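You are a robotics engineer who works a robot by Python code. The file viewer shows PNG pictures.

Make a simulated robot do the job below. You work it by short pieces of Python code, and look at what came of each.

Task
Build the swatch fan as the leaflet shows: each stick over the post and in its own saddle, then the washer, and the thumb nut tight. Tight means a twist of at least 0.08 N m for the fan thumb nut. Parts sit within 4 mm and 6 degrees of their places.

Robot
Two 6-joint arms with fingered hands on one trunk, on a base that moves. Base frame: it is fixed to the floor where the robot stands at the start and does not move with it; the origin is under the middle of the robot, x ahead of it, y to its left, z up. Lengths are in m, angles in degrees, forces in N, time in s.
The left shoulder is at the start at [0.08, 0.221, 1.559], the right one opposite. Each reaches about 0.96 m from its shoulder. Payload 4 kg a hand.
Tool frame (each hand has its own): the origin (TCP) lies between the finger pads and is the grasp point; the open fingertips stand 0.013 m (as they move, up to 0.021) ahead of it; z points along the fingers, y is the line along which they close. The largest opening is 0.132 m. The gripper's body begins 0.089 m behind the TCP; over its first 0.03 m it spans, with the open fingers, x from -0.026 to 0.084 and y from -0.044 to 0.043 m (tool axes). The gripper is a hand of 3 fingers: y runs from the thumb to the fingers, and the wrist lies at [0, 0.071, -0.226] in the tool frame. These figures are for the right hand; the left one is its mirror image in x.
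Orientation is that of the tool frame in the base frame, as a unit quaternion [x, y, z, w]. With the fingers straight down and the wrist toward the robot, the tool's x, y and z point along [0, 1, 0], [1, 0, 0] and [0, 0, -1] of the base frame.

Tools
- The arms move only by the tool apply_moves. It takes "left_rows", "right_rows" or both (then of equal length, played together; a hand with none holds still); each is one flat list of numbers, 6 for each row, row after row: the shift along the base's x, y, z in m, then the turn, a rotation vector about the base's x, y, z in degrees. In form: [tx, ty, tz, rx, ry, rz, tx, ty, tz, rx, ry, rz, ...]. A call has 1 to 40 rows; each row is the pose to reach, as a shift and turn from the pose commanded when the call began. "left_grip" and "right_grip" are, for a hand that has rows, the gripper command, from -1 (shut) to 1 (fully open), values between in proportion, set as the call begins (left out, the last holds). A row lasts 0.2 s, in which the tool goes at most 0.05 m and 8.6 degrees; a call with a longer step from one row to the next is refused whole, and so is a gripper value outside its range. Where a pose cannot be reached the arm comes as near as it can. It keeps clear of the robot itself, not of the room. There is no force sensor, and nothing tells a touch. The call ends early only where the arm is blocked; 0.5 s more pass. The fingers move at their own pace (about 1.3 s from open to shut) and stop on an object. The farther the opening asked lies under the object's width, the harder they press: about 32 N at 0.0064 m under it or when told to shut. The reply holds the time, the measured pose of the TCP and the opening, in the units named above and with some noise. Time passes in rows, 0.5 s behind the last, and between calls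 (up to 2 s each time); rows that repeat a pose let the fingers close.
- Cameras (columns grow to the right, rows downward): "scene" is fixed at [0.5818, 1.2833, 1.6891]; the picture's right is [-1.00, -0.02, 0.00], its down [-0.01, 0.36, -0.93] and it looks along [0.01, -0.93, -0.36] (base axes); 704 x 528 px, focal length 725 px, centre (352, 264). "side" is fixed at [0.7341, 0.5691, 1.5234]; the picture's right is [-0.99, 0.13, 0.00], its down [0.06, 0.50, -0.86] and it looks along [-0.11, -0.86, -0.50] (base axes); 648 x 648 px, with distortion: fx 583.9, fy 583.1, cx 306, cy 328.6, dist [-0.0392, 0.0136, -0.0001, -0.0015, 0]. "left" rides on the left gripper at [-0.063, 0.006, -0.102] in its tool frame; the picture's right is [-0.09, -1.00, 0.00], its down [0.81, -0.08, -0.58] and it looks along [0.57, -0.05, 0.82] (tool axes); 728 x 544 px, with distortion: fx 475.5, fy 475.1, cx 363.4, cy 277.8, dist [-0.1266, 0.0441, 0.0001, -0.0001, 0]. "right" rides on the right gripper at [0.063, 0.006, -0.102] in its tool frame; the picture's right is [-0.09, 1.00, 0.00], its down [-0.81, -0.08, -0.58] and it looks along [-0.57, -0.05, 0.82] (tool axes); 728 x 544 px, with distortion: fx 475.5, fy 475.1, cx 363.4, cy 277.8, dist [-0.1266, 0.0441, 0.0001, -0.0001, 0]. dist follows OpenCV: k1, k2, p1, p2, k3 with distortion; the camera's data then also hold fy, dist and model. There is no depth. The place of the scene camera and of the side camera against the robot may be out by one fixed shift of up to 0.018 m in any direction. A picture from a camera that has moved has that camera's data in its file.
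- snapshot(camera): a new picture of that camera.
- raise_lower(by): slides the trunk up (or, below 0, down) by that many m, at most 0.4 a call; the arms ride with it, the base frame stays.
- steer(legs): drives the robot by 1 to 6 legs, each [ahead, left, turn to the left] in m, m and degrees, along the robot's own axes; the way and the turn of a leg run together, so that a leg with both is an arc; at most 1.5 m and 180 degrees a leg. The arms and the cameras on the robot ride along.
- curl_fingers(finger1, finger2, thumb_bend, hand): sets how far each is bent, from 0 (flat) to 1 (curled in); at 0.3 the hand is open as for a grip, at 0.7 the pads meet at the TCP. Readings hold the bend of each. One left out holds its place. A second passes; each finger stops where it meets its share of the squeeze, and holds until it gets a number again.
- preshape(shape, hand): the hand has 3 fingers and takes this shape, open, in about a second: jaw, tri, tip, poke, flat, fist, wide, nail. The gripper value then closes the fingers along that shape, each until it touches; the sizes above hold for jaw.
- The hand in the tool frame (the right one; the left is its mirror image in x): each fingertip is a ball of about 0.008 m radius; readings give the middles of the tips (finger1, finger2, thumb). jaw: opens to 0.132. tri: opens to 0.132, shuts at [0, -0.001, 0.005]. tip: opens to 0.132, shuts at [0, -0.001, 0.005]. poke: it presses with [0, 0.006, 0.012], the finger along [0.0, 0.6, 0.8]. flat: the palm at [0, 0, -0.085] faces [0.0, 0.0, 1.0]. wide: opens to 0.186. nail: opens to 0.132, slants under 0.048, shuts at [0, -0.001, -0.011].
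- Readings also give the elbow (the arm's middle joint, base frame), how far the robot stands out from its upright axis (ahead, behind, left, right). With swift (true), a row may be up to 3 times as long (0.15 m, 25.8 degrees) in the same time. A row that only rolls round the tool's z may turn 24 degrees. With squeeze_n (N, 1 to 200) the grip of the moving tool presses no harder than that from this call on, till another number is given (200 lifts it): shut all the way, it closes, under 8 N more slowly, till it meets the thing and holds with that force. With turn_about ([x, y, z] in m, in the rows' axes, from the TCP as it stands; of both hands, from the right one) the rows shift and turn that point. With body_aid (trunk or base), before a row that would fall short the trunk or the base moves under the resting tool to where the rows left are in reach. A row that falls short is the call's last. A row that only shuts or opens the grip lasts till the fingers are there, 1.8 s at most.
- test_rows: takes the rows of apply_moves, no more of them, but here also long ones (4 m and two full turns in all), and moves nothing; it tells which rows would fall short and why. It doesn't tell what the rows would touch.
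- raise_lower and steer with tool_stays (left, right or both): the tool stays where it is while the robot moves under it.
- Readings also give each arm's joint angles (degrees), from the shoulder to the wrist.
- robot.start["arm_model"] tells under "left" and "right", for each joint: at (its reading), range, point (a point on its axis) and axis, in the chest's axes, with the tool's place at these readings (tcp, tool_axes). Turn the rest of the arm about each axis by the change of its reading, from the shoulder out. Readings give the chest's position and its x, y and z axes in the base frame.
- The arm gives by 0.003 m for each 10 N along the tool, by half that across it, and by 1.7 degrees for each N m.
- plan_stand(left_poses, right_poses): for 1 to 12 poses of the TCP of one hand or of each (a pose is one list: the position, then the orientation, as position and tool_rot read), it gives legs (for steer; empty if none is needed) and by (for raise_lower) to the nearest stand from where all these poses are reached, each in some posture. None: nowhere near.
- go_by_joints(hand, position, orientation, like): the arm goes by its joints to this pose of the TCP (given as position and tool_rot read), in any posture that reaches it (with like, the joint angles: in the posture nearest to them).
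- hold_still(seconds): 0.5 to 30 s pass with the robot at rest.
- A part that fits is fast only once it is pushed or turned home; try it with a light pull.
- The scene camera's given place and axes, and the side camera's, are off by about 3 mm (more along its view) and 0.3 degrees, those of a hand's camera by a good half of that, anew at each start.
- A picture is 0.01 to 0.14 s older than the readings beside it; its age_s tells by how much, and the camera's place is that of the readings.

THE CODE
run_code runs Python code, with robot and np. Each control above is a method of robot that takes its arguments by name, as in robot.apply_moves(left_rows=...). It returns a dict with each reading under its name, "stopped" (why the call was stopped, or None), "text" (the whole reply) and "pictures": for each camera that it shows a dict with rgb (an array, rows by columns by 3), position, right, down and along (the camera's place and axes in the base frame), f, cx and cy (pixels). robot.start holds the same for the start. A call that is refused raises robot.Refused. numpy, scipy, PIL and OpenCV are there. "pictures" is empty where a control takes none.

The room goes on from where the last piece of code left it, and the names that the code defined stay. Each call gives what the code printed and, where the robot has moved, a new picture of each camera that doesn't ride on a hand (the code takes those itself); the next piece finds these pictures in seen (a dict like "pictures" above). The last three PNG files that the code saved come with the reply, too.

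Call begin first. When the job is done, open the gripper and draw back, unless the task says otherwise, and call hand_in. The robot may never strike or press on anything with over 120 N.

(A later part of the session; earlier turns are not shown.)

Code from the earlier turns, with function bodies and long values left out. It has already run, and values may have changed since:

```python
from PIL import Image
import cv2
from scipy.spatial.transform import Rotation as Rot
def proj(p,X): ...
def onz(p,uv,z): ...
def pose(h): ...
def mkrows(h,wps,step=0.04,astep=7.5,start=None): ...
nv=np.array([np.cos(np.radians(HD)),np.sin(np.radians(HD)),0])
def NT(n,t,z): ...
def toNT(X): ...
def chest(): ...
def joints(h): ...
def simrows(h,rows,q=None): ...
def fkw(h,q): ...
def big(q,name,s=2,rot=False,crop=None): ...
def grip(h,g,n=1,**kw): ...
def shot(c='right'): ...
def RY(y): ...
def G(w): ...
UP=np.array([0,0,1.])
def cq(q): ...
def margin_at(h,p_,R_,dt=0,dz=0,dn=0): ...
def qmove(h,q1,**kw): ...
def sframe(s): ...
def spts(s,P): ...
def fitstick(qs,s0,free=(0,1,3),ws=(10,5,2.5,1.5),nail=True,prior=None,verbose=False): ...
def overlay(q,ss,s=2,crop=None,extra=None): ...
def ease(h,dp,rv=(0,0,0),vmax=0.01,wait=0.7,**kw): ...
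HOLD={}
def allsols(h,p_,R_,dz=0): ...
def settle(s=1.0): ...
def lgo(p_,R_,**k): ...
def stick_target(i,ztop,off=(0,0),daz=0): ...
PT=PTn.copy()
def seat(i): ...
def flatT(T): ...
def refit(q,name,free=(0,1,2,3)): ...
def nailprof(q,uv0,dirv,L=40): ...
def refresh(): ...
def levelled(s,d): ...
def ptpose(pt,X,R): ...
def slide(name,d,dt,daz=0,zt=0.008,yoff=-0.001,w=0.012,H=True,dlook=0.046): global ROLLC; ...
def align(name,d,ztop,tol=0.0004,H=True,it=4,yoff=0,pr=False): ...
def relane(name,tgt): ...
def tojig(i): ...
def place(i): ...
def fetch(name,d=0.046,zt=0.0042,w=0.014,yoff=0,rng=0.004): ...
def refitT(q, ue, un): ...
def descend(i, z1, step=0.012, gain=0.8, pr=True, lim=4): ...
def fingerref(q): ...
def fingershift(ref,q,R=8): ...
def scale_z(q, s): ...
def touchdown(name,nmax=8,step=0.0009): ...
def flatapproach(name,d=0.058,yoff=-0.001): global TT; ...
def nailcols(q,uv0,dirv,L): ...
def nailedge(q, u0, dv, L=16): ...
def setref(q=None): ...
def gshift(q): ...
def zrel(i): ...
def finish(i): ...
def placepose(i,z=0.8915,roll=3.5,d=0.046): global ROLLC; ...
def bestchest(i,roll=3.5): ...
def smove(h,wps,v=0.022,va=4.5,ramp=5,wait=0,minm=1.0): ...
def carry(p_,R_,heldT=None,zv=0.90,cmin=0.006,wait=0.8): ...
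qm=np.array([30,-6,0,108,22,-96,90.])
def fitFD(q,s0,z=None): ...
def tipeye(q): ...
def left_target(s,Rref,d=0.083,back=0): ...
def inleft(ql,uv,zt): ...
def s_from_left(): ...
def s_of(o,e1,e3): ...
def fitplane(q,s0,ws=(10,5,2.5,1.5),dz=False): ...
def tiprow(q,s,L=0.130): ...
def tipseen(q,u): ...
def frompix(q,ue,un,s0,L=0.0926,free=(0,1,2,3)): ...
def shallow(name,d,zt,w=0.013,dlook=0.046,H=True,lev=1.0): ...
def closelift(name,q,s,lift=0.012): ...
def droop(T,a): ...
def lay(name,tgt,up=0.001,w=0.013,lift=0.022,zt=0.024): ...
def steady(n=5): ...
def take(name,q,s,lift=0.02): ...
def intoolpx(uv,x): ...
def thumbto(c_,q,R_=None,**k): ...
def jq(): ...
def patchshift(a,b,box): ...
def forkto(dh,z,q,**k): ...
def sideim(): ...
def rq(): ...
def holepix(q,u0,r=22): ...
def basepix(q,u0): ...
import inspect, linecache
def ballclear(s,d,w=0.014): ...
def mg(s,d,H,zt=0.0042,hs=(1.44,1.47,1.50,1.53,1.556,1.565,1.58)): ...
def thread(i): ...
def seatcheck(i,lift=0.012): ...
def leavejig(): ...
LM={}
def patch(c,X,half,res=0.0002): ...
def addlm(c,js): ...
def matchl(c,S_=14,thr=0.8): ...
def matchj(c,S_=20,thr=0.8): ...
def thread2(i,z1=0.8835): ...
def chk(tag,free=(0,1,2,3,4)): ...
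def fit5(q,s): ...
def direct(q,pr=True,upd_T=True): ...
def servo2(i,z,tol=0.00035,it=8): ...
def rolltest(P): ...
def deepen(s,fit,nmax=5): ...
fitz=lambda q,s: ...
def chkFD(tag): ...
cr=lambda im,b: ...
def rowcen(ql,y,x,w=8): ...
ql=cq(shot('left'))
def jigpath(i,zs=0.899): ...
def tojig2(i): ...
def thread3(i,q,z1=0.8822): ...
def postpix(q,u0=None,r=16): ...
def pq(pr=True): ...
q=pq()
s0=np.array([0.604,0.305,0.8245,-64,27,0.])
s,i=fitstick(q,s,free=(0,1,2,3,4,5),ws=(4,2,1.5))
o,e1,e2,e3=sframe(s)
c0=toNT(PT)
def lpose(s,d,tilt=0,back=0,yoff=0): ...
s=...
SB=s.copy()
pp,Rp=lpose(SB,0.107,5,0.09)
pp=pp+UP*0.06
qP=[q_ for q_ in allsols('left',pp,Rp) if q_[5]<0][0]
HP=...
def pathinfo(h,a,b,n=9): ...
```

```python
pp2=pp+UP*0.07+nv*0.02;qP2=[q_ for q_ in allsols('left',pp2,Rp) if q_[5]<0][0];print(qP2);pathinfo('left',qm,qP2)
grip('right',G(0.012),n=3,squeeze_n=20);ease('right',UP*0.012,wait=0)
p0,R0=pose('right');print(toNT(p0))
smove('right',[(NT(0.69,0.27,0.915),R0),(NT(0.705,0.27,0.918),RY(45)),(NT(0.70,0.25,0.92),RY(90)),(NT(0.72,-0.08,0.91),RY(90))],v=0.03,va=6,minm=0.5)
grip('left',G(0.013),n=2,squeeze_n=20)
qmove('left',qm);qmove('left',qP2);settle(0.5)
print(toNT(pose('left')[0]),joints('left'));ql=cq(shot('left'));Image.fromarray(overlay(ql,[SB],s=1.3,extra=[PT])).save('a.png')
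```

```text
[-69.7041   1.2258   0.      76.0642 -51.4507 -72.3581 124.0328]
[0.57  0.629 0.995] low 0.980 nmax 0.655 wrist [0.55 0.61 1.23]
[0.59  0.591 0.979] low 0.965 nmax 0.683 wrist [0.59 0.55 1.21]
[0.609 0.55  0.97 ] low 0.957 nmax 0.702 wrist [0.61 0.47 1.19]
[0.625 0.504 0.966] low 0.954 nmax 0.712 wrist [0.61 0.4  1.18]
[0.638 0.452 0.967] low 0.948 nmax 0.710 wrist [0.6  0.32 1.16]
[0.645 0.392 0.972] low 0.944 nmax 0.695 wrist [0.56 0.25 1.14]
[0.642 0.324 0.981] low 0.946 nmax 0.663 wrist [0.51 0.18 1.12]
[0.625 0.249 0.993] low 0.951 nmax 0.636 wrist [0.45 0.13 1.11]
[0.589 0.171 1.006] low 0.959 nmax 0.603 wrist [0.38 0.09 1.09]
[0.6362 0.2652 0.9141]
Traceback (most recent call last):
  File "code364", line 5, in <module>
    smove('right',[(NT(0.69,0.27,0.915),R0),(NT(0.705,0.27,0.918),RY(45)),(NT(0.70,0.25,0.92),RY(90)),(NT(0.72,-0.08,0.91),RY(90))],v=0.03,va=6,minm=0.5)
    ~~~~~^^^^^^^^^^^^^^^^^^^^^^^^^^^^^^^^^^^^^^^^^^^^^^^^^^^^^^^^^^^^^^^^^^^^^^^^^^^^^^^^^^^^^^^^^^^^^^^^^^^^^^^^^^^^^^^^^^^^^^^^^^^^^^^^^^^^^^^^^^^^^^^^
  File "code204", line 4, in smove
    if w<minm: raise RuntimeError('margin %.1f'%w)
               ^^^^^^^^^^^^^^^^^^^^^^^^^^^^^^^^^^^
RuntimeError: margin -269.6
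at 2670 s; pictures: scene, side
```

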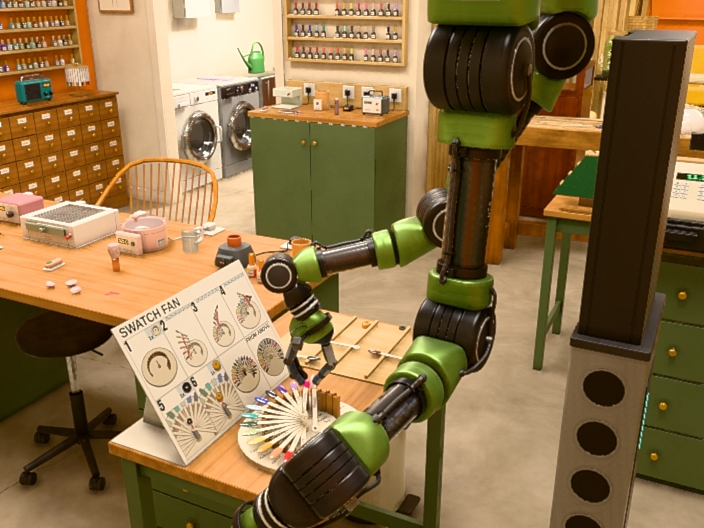

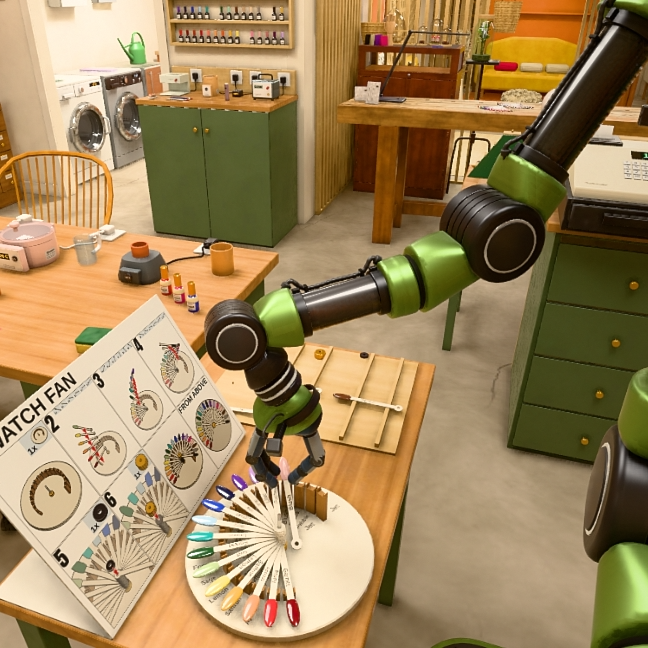

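```python
p0,R0=pose('right');best=None
for n1 in(0.655,0.665,0.675,0.685):
  for z1 in(0.914,0.92):
    wps=[(NT(n1,0.275,z1),R0),(NT(n1+0.01,0.275,z1),RY(45)),(NT(n1+0.015,0.27,z1),RY(90)),(NT(0.71,0.12,z1),RY(90)),(NT(0.72,-0.08,0.91),RY(90))]
    m=simrows('right',mkrows('right',wps,0.02,4,start=(p0,R0)))[0];print(n1,z1,round(m,1))
    if best is None or m>best[0]: best=(m,wps)
assert best[0]>1
smove('right',best[1],v=0.03,va=6,minm=0.5)
grip('left',G(0.013),n=2,squeeze_n=20)
qmove('left',qm);qmove('left',qP2);settle(0.5)
print(toNT(pose('left')[0]),joints('left'));ql=cq(shot('left'));Image.fromarray(overlay(ql,[SB],s=1.3,extra=[PT])).save('a.png')
```

```text
0.655 0.914 3.6
0.655 0.92 2.9
0.665 0.914 4.1
0.665 0.92 3.5
0.675 0.914 -99
0.675 0.92 -626.7
0.685 0.914 -99
0.685 0.92 -268.6
[0.592  0.1702 1.0058] [-69.6   1.    0.   76.8 -51.2 -72.6 123.7]
at 2686 s; pictures: scene, side, a.png
```

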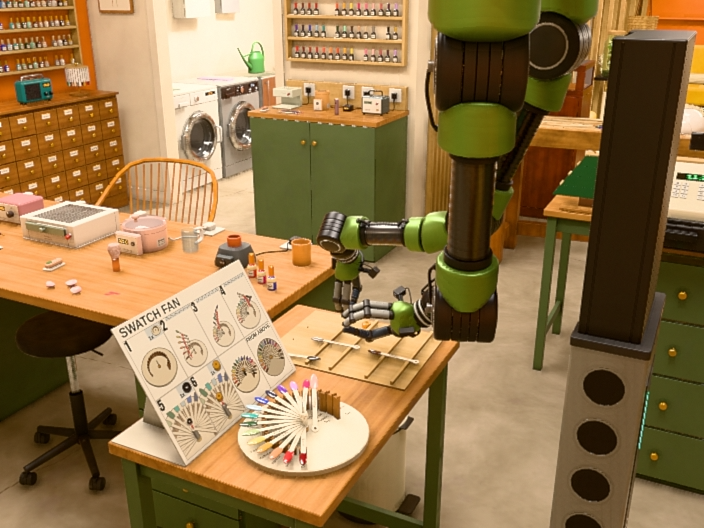

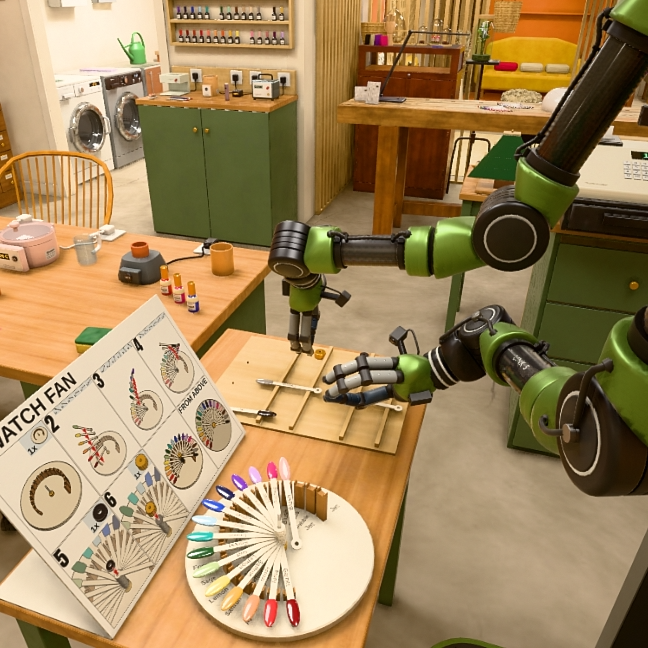

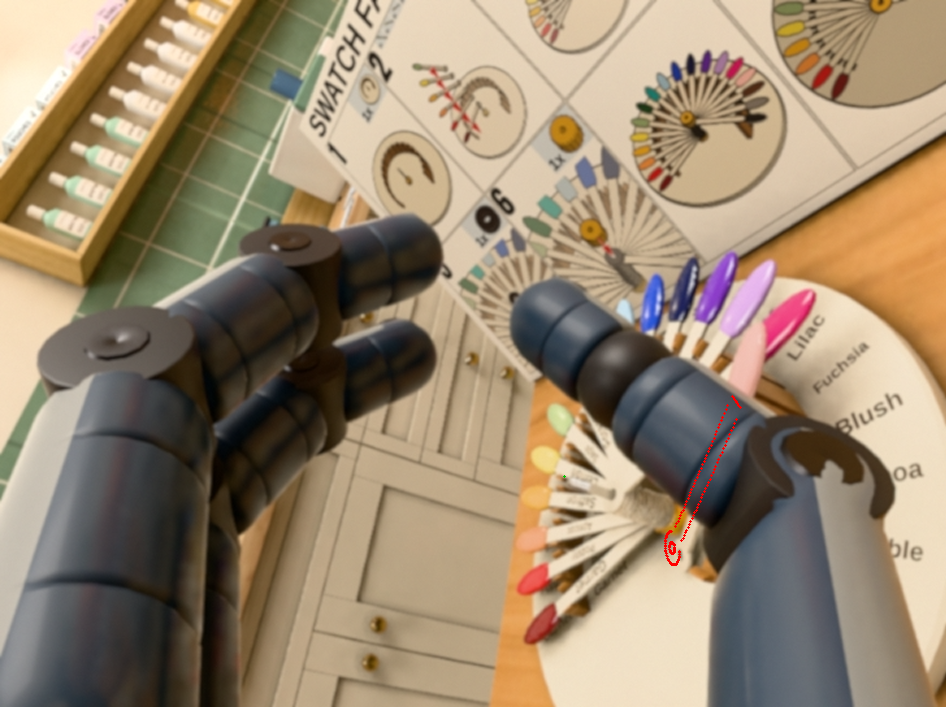

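```python
SB=frompix(q,proj(q,spts(SB,np.array([[0,0]])))[0],proj(q,spts(SB,np.array([[0.0926,0]])))[0],np.r_[SB[:2],0.8245,SB[3],28,0],free=(0,1,2,3));print(SB)
pa,Ra=lpose(SB,0.107,5,0.06);pb,Rb=lpose(SB,0.107,5,0.04)
smove('left',[(pa+UP*0.03,Ra),(pb+UP*0.003,Rb)],wait=0.8)
ql=cq(shot('left'));o,e1,e2,e3=sframe(SB)
Image.fromarray(overlay(ql,[SB,stick_target(13,seat(13)+0.0024)],s=1.8,extra=[PT,o+e1*0.128])).save('a.png');print(joints('left'))
```

```text
[  0.6039   0.3001   0.8232 -59.5199  28.       0.    ]
[-65.1  13.4   0.   34.3 -68.8 -52.2 155.1]
at 2689 s; pictures: scene, side, a.png
```

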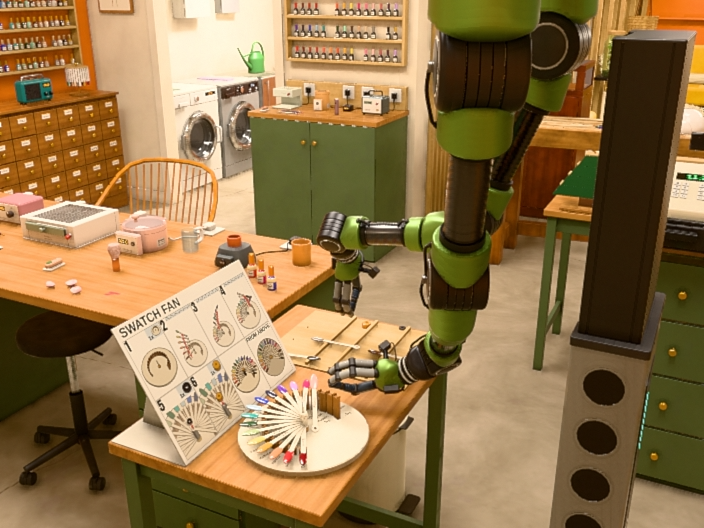

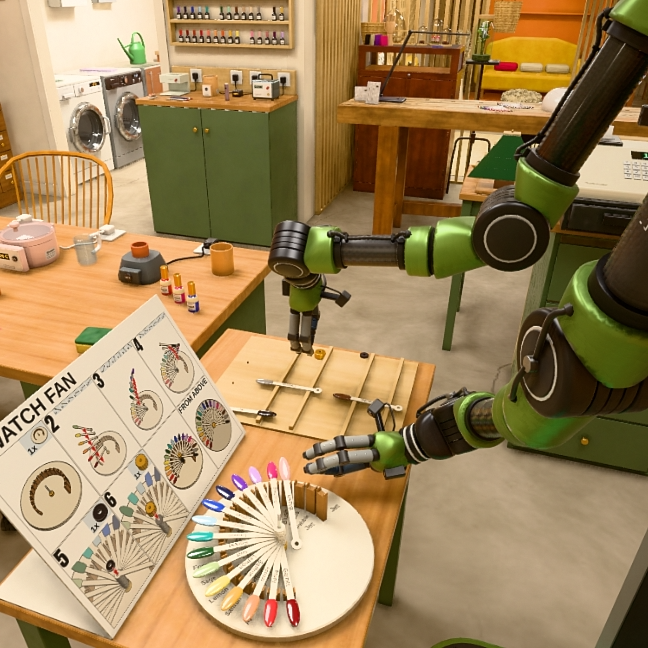

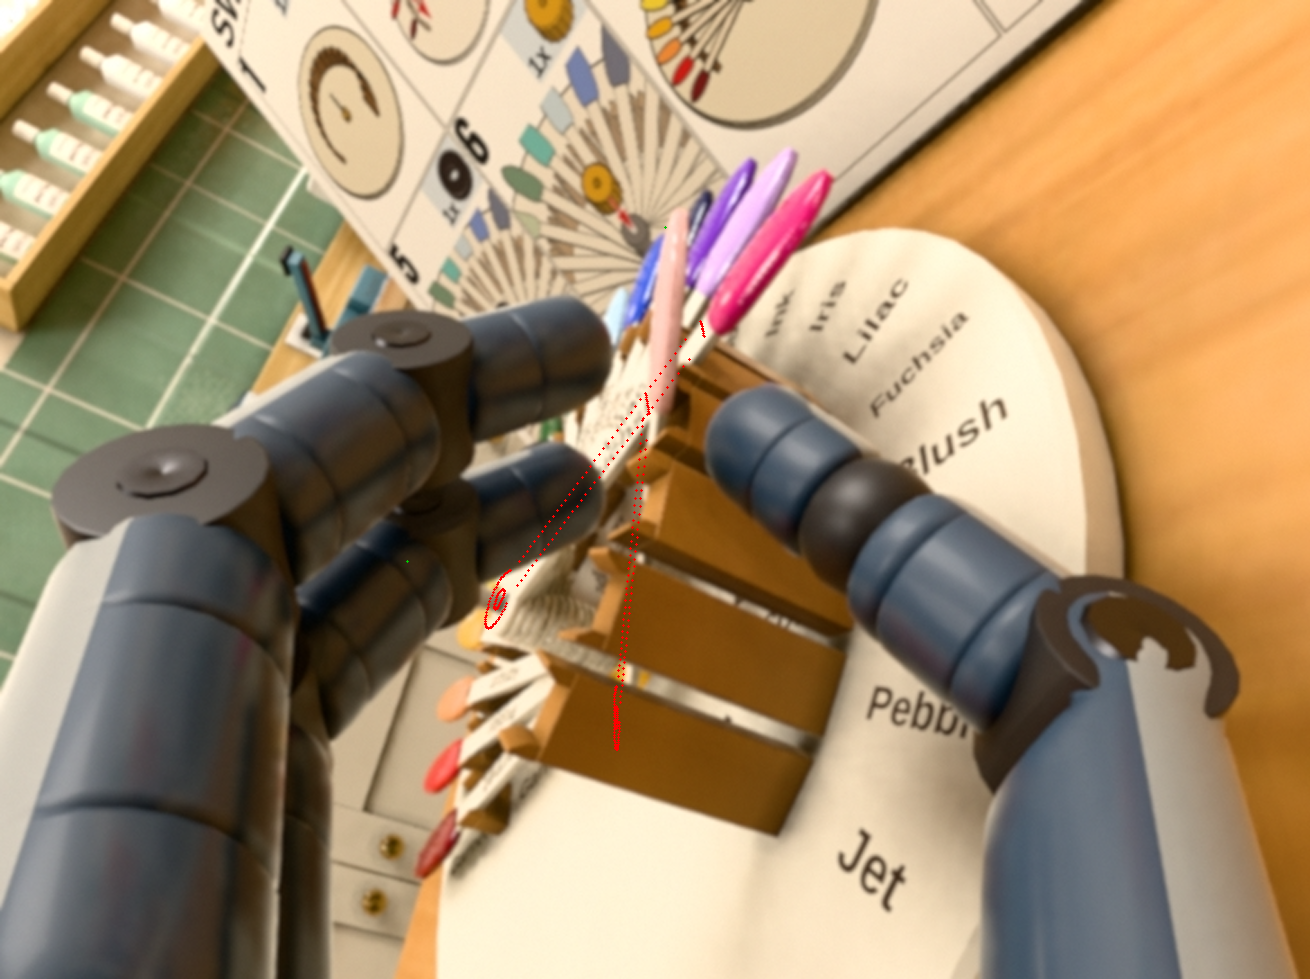

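```python
import inspect, linecache
print(SB, pose('left'), pose('right'))
```

```text
[  0.6039   0.3001   0.8232 -59.5199  28.       0.    ] (array([ 0.6376, -0.0933,  0.8779]), Rotation.from_matrix(array([[-0.0684,  0.0508,  0.9964],
                            [ 0.8804,  0.4728,  0.0363],
                            [-0.4692,  0.8797, -0.0771]]))) (array([ 0.6106, -0.3902,  0.9108]), Rotation.from_matrix(array([[-0.9006,  0.4347, -0.0015],
                            [ 0.4347,  0.9006,  0.0024],
                            [ 0.0024,  0.0015, -1.    ]])))
at 2689 s; pictures: none, as the robot has not moved
```

```python
from PIL import Image
ql=cq(shot('left'))
print(ql.keys(), ql['w'], ql['tips'])
im=overlay(ql,[SB,stick_target(13,seat(13))],s=2)
Image.fromarray(im).save('a.png')
qs=robot.snapshot(camera='side')['pictures']['side']
Image.fromarray(cv2.resize(qs['rgb'],None,fx=2,fy=2,interpolation=cv2.INTER_CUBIC)).save('b.png')
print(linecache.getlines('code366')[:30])
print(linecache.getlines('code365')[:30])
```

```text
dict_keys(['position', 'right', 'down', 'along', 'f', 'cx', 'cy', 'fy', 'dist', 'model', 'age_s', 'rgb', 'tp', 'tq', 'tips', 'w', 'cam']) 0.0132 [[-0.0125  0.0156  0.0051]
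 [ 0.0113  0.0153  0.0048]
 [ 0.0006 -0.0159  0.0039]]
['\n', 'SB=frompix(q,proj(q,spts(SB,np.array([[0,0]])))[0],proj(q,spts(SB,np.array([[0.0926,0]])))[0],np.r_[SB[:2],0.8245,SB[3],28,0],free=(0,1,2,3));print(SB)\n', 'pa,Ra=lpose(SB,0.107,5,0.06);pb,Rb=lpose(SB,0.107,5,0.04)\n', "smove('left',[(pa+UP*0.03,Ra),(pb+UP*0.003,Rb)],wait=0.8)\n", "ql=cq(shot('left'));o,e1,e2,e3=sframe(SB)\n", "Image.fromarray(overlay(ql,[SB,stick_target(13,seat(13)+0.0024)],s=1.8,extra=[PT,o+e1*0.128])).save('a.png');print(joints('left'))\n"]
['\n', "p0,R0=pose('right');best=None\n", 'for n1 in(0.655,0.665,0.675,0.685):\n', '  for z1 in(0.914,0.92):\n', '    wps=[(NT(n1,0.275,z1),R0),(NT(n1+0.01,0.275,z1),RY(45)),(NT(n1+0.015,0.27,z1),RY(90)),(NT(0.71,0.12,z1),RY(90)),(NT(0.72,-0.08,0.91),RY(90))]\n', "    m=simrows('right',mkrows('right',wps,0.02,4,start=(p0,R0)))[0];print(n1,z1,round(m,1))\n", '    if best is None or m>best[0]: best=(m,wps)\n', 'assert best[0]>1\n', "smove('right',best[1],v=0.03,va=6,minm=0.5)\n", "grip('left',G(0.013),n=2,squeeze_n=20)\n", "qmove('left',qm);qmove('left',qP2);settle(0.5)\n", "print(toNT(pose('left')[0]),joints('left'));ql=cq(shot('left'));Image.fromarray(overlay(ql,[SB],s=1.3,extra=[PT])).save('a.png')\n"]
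at 2689 s; pictures: a.png, b.png
```

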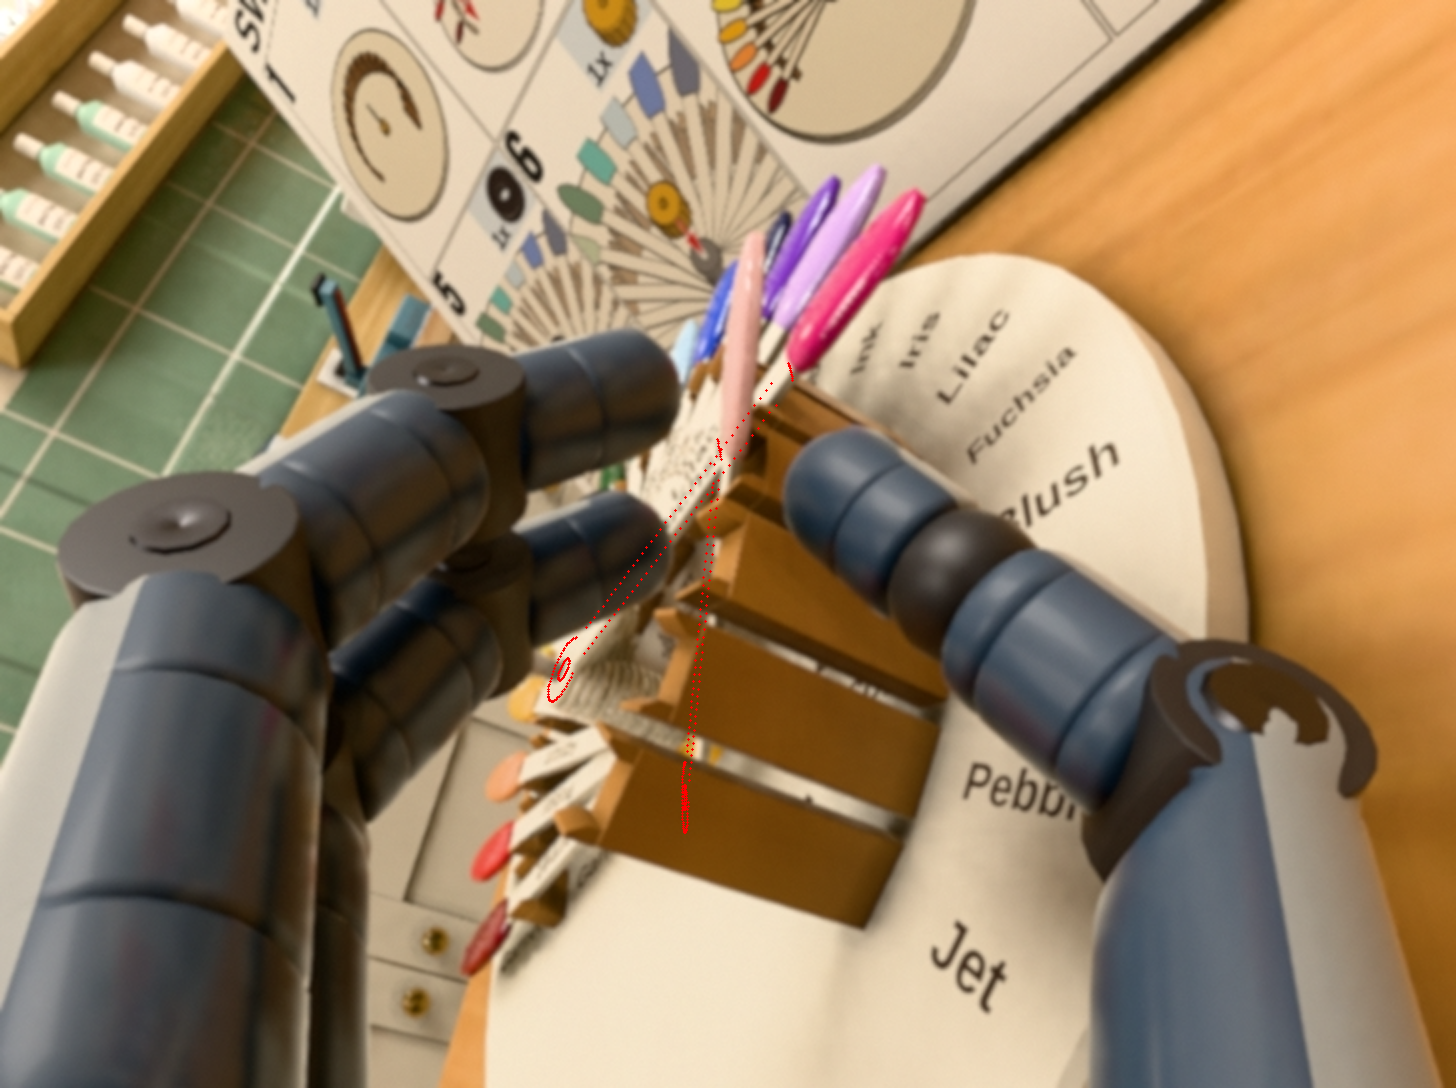

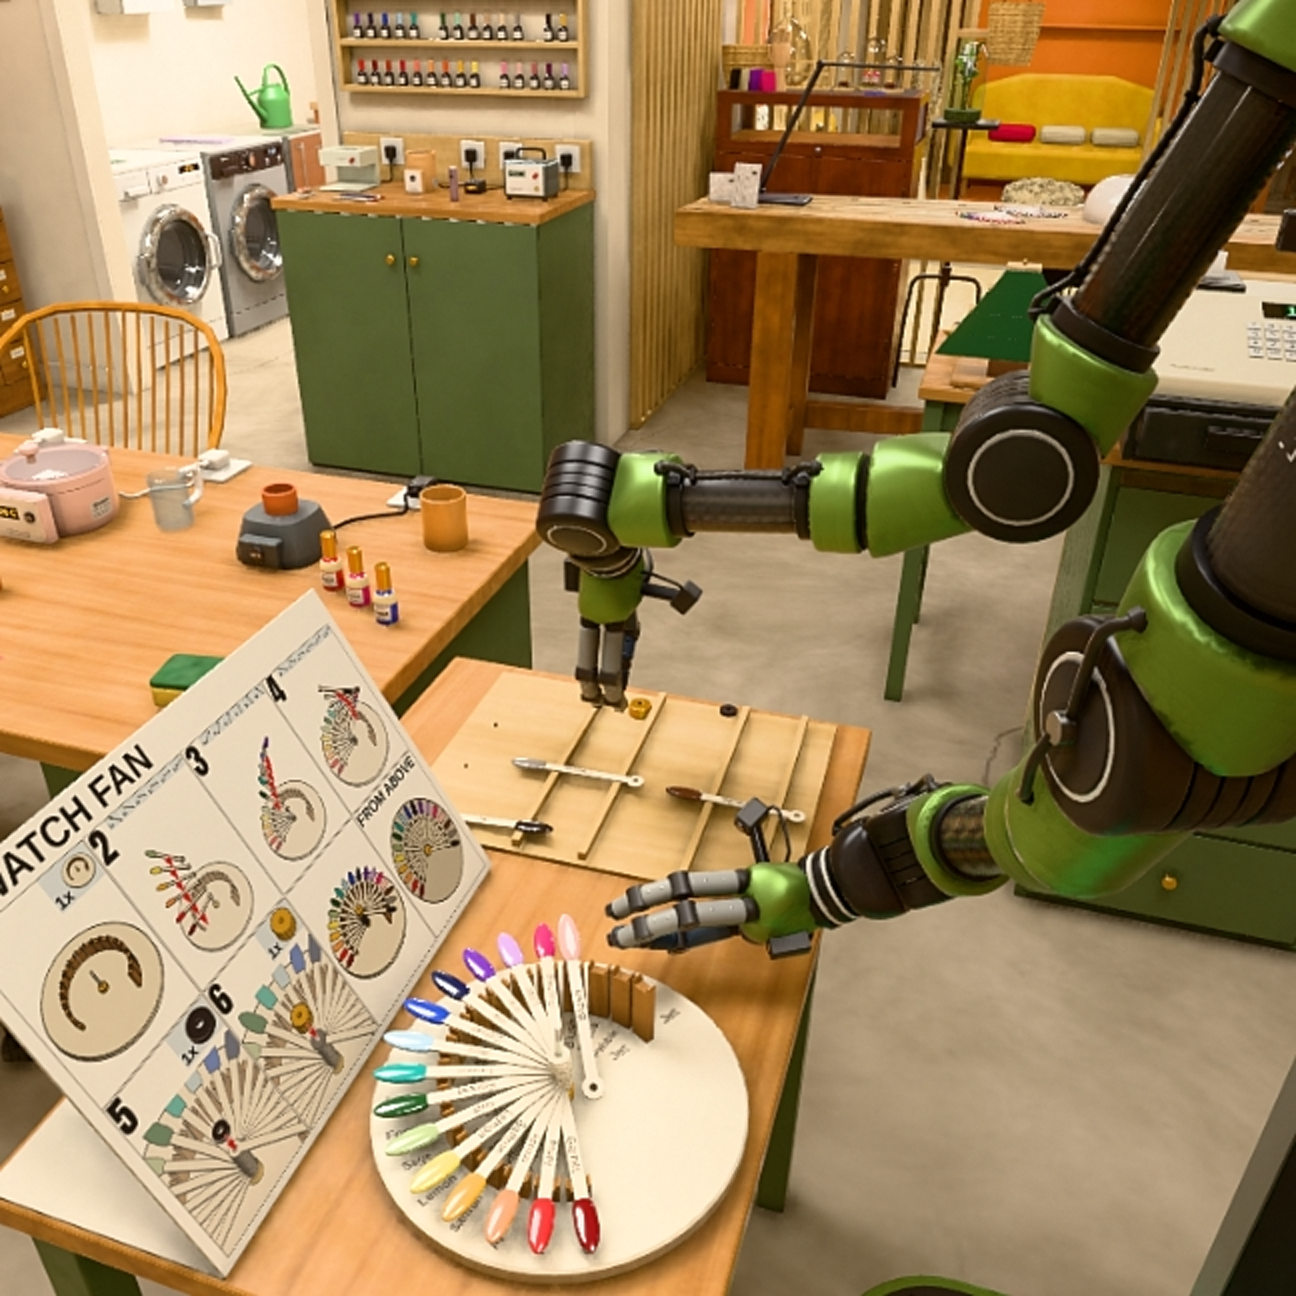

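```python
pb,Rb=lpose(SB,0.107,5,0.018)
o,e1,e2,e3=sframe(SB)
lgo(pb+e3*0.000,Rb,wait=0.8) if 'wait' in inspect.signature(ease).parameters else (lgo(pb,Rb),settle(0.8))
ql=cq(shot('left'))
Image.fromarray(overlay(ql,[SB,stick_target(13,seat(13))],s=2,extra=[o+e1*0.128,o+e1*0.107])).save('a.png')
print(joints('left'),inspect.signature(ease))
```

```text
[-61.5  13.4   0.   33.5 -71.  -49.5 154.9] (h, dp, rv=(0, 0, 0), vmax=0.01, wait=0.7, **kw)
at 2692 s; pictures: scene, side, a.png
```

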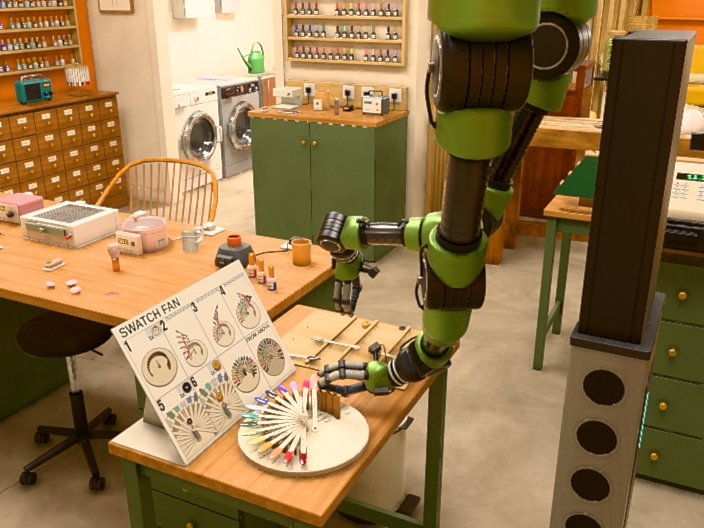

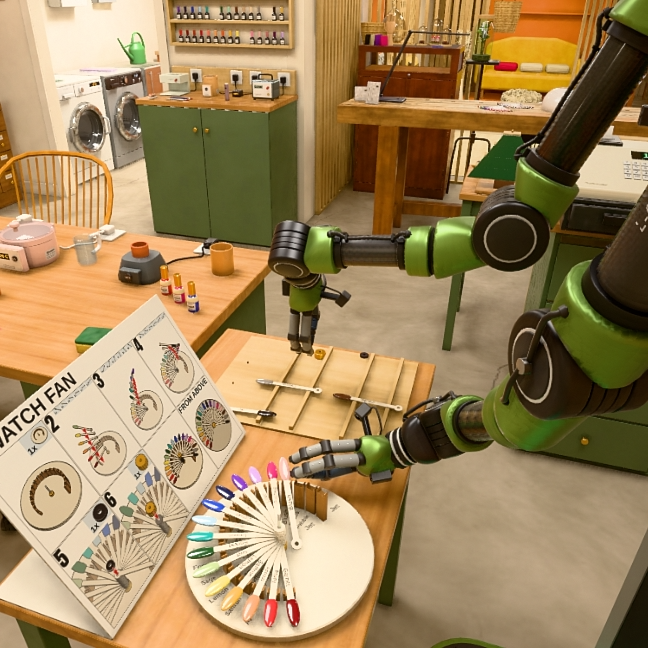

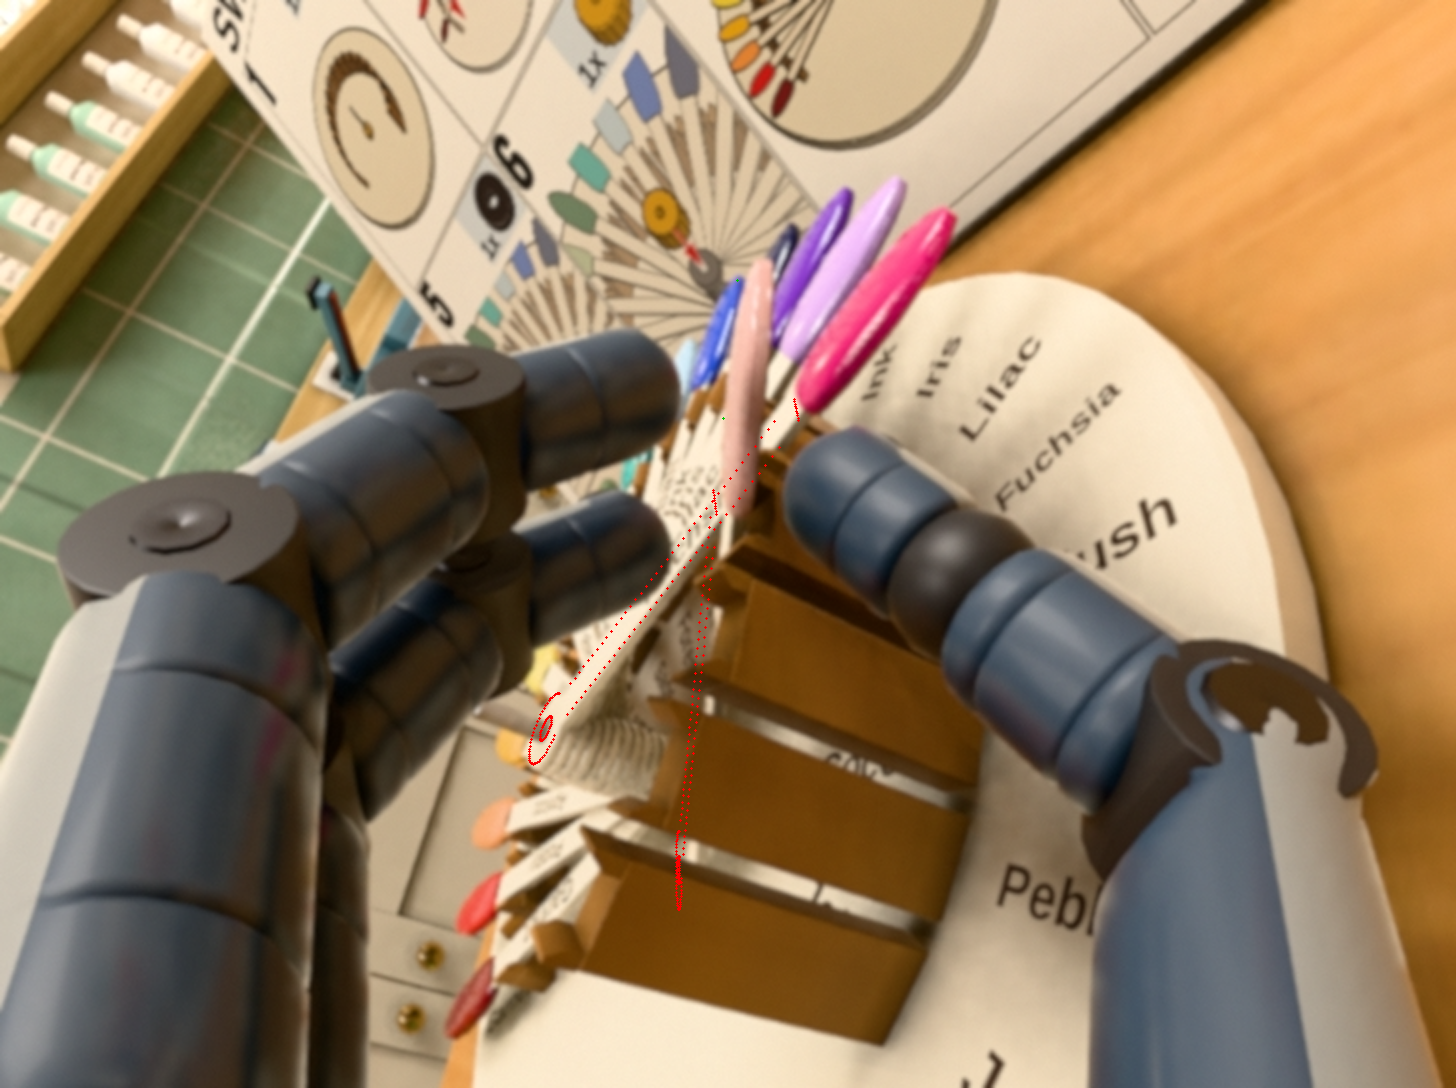

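```python
ql0=ql
pb,Rb=lpose(SB,0.107,5,0.005)
lgo(pb-e3*0.0005,Rb,wait=0.8)
ql=cq(shot('left'))
Image.fromarray(overlay(ql,[SB,stick_target(13,seat(13))],s=2,extra=[o+e1*0.128,o+e1*0.107])).save('a.png')
qs=robot.snapshot(camera='side')['pictures']['side']
Image.fromarray(cv2.resize(qs['rgb'][420:560,230:370],None,fx=7,fy=7,interpolation=cv2.INTER_CUBIC)).save('b.png')
```

```text
at 2694 s; pictures: scene, side, a.png, b.png
```

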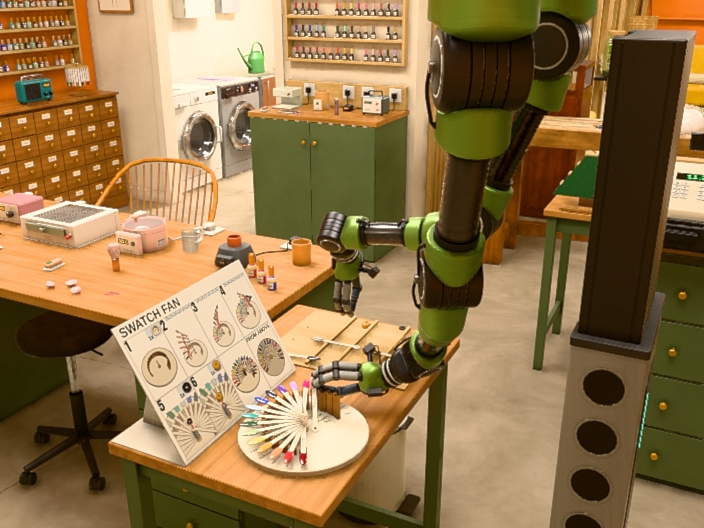

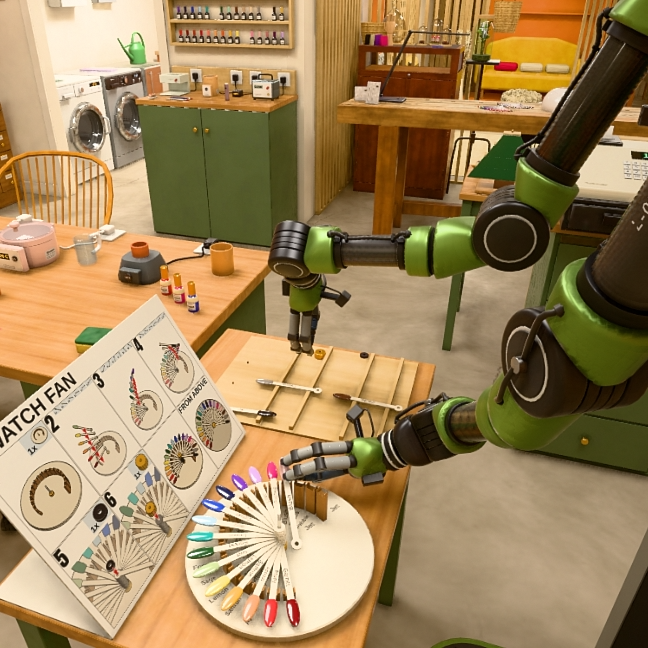

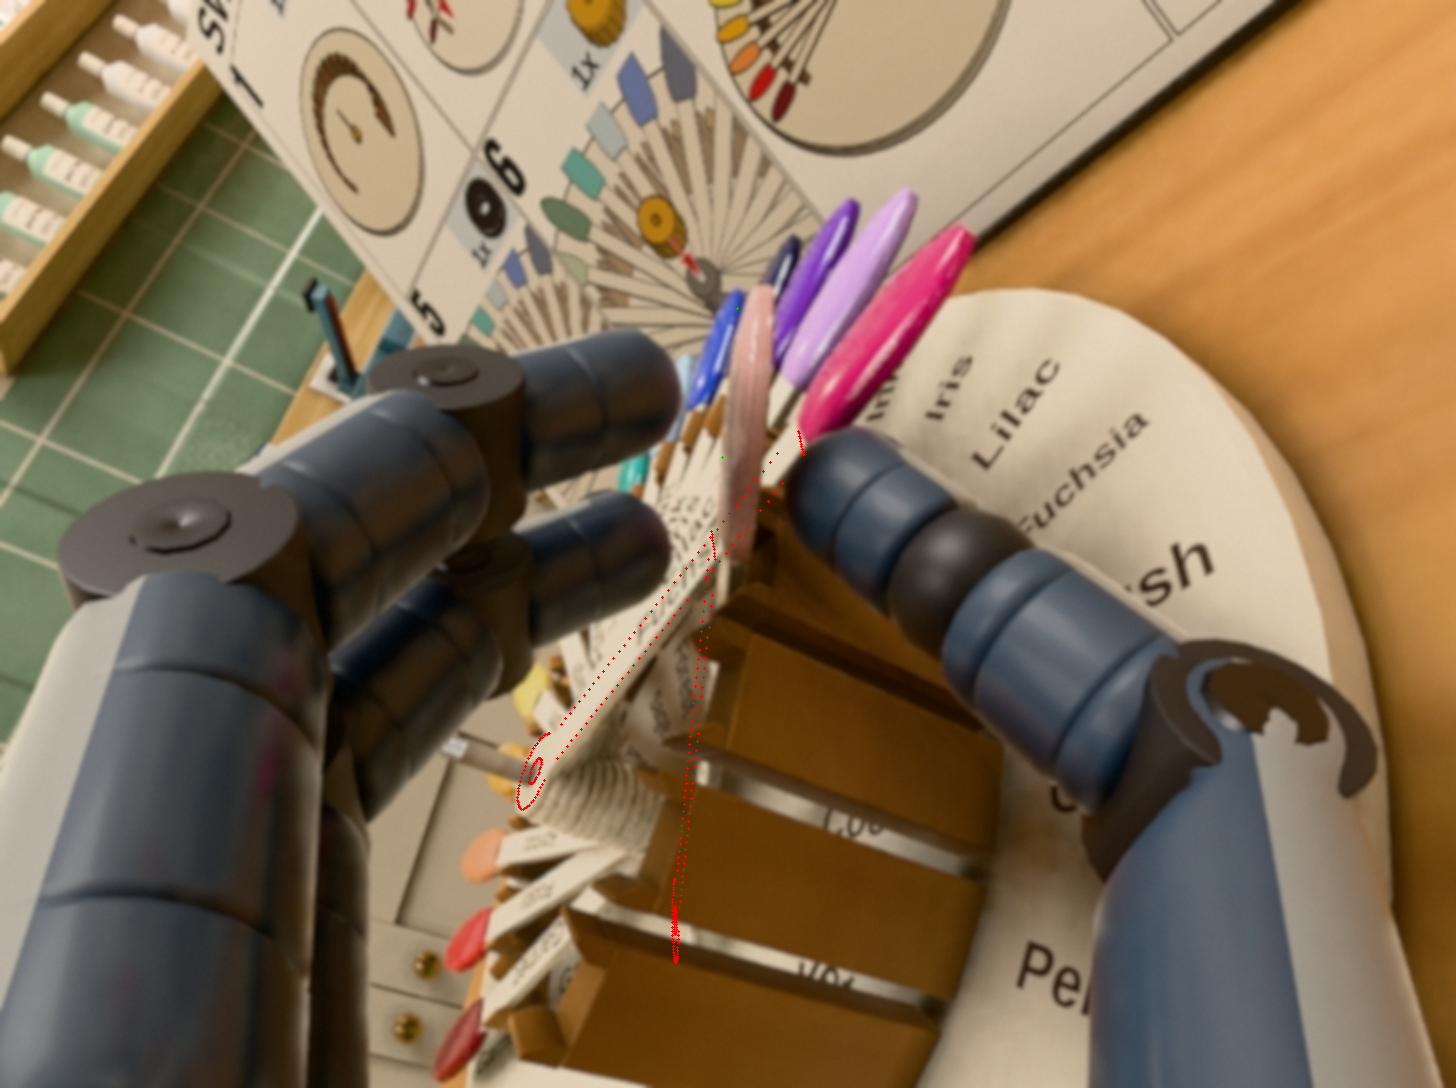

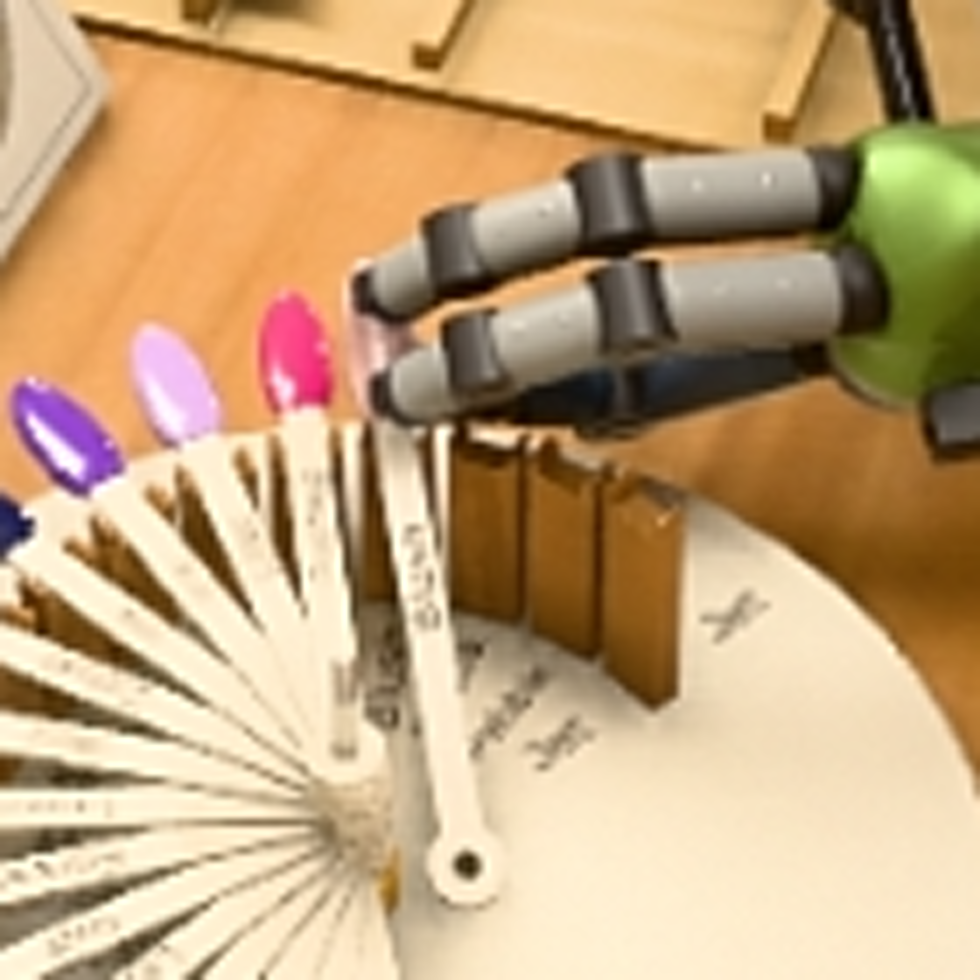

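```python
p0,R0=pose('left')
lgo(p0+e1*0.006,R0,wait=0.6)
r=grip('left',G(0.008),n=3,squeeze_n=3)
ql=cq(shot('left'));a=overlay(ql,[SB],s=1.5,crop=(200,80,560,480))
r=grip('left',-1,n=6,squeeze_n=3);settle(0.6)
ql=cq(shot('left'));b=overlay(ql,[SB],s=1.5,crop=(200,80,560,480));print(ql['w'],ql['tips'])
Image.fromarray(np.hstack([a,b])).save('a.png')
qs=robot.snapshot(camera='side')['pictures']['side']
Image.fromarray(cv2.resize(qs['rgb'][420:560,230:370],None,fx=7,fy=7,interpolation=cv2.INTER_CUBIC)).save('b.png')
```

```text
0.0002 [[-0.0119  0.0014  0.0041]
 [ 0.0122  0.0029  0.0054]
 [-0.0003 -0.0037  0.0034]]
at 2701 s; pictures: scene, side, a.png, b.png
```

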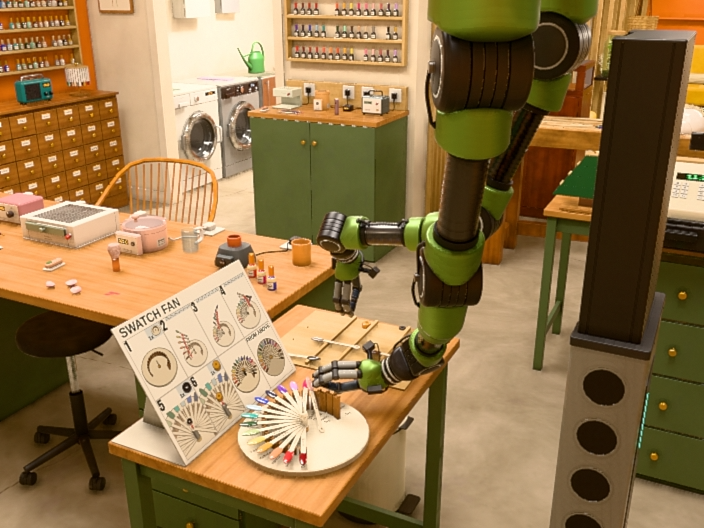

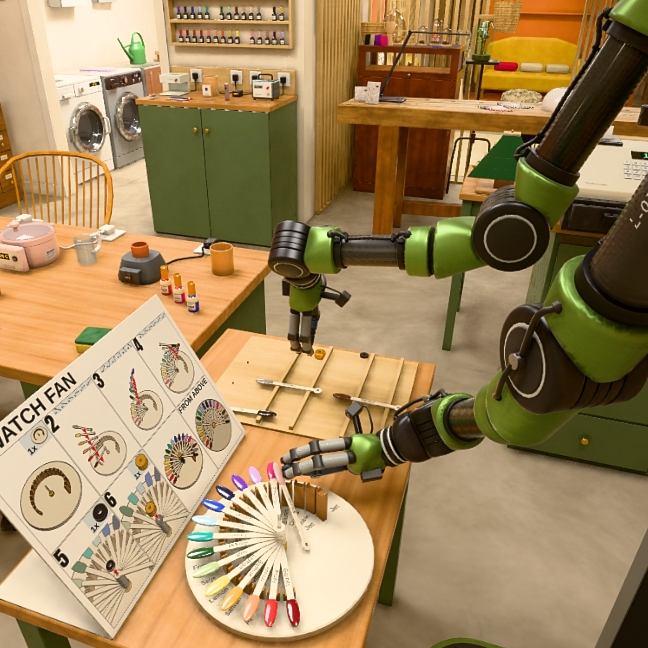

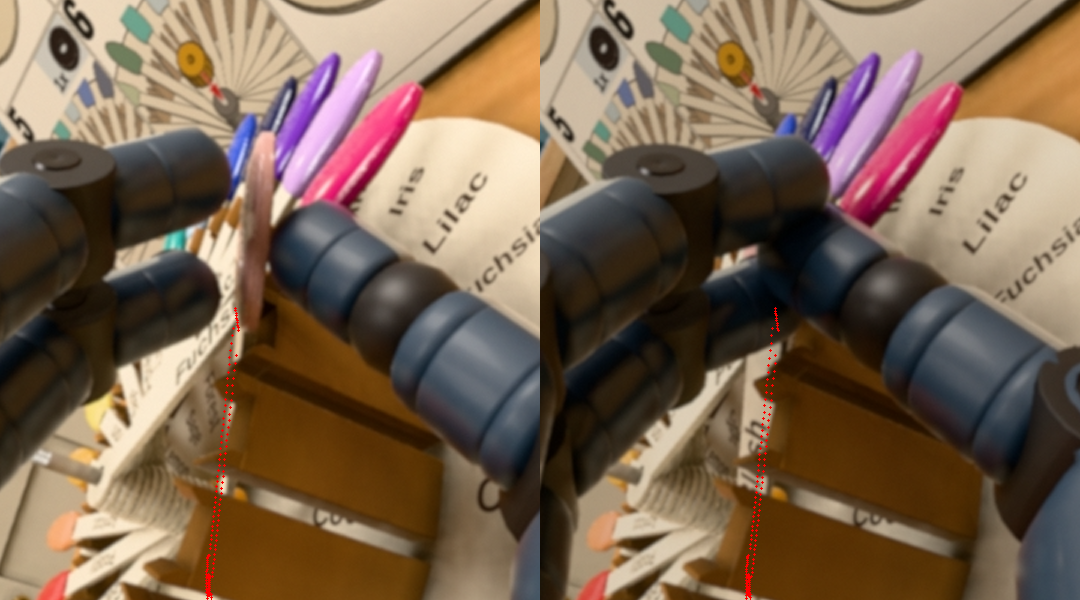

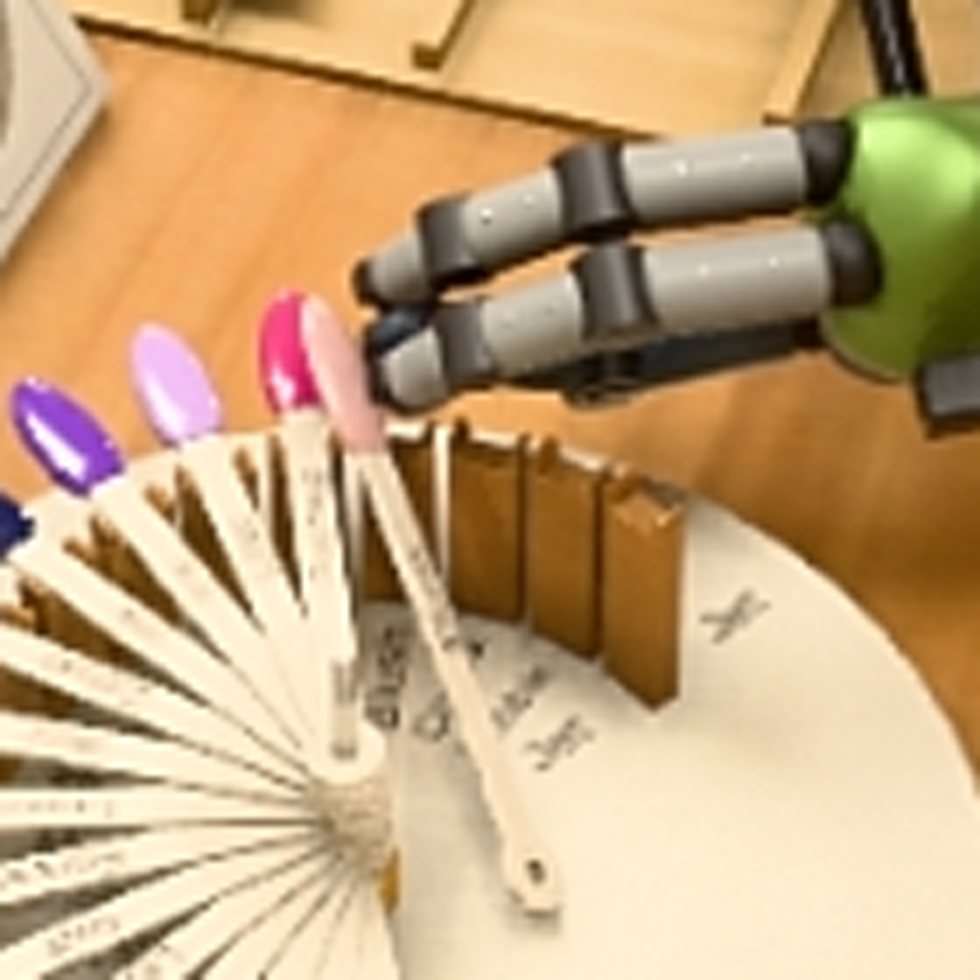

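```python
p0,R0=pose('left')
lgo(p0-R0.apply([0,0,0.03])+UP*0.003,R0,wait=0.6)
grip('left',G(0.02),n=3,squeeze_n=20);settle(0.5)
ql=cq(shot('left'));Image.fromarray(overlay(ql,[],s=2)).save('a.png')
qs=robot.snapshot(camera='side')['pictures']['side']
Image.fromarray(cv2.resize(qs['rgb'][420:560,230:370],None,fx=7,fy=7,interpolation=cv2.INTER_CUBIC)).save('b.png')
```

```text
at 2708 s; pictures: scene, side, a.png, b.png
```

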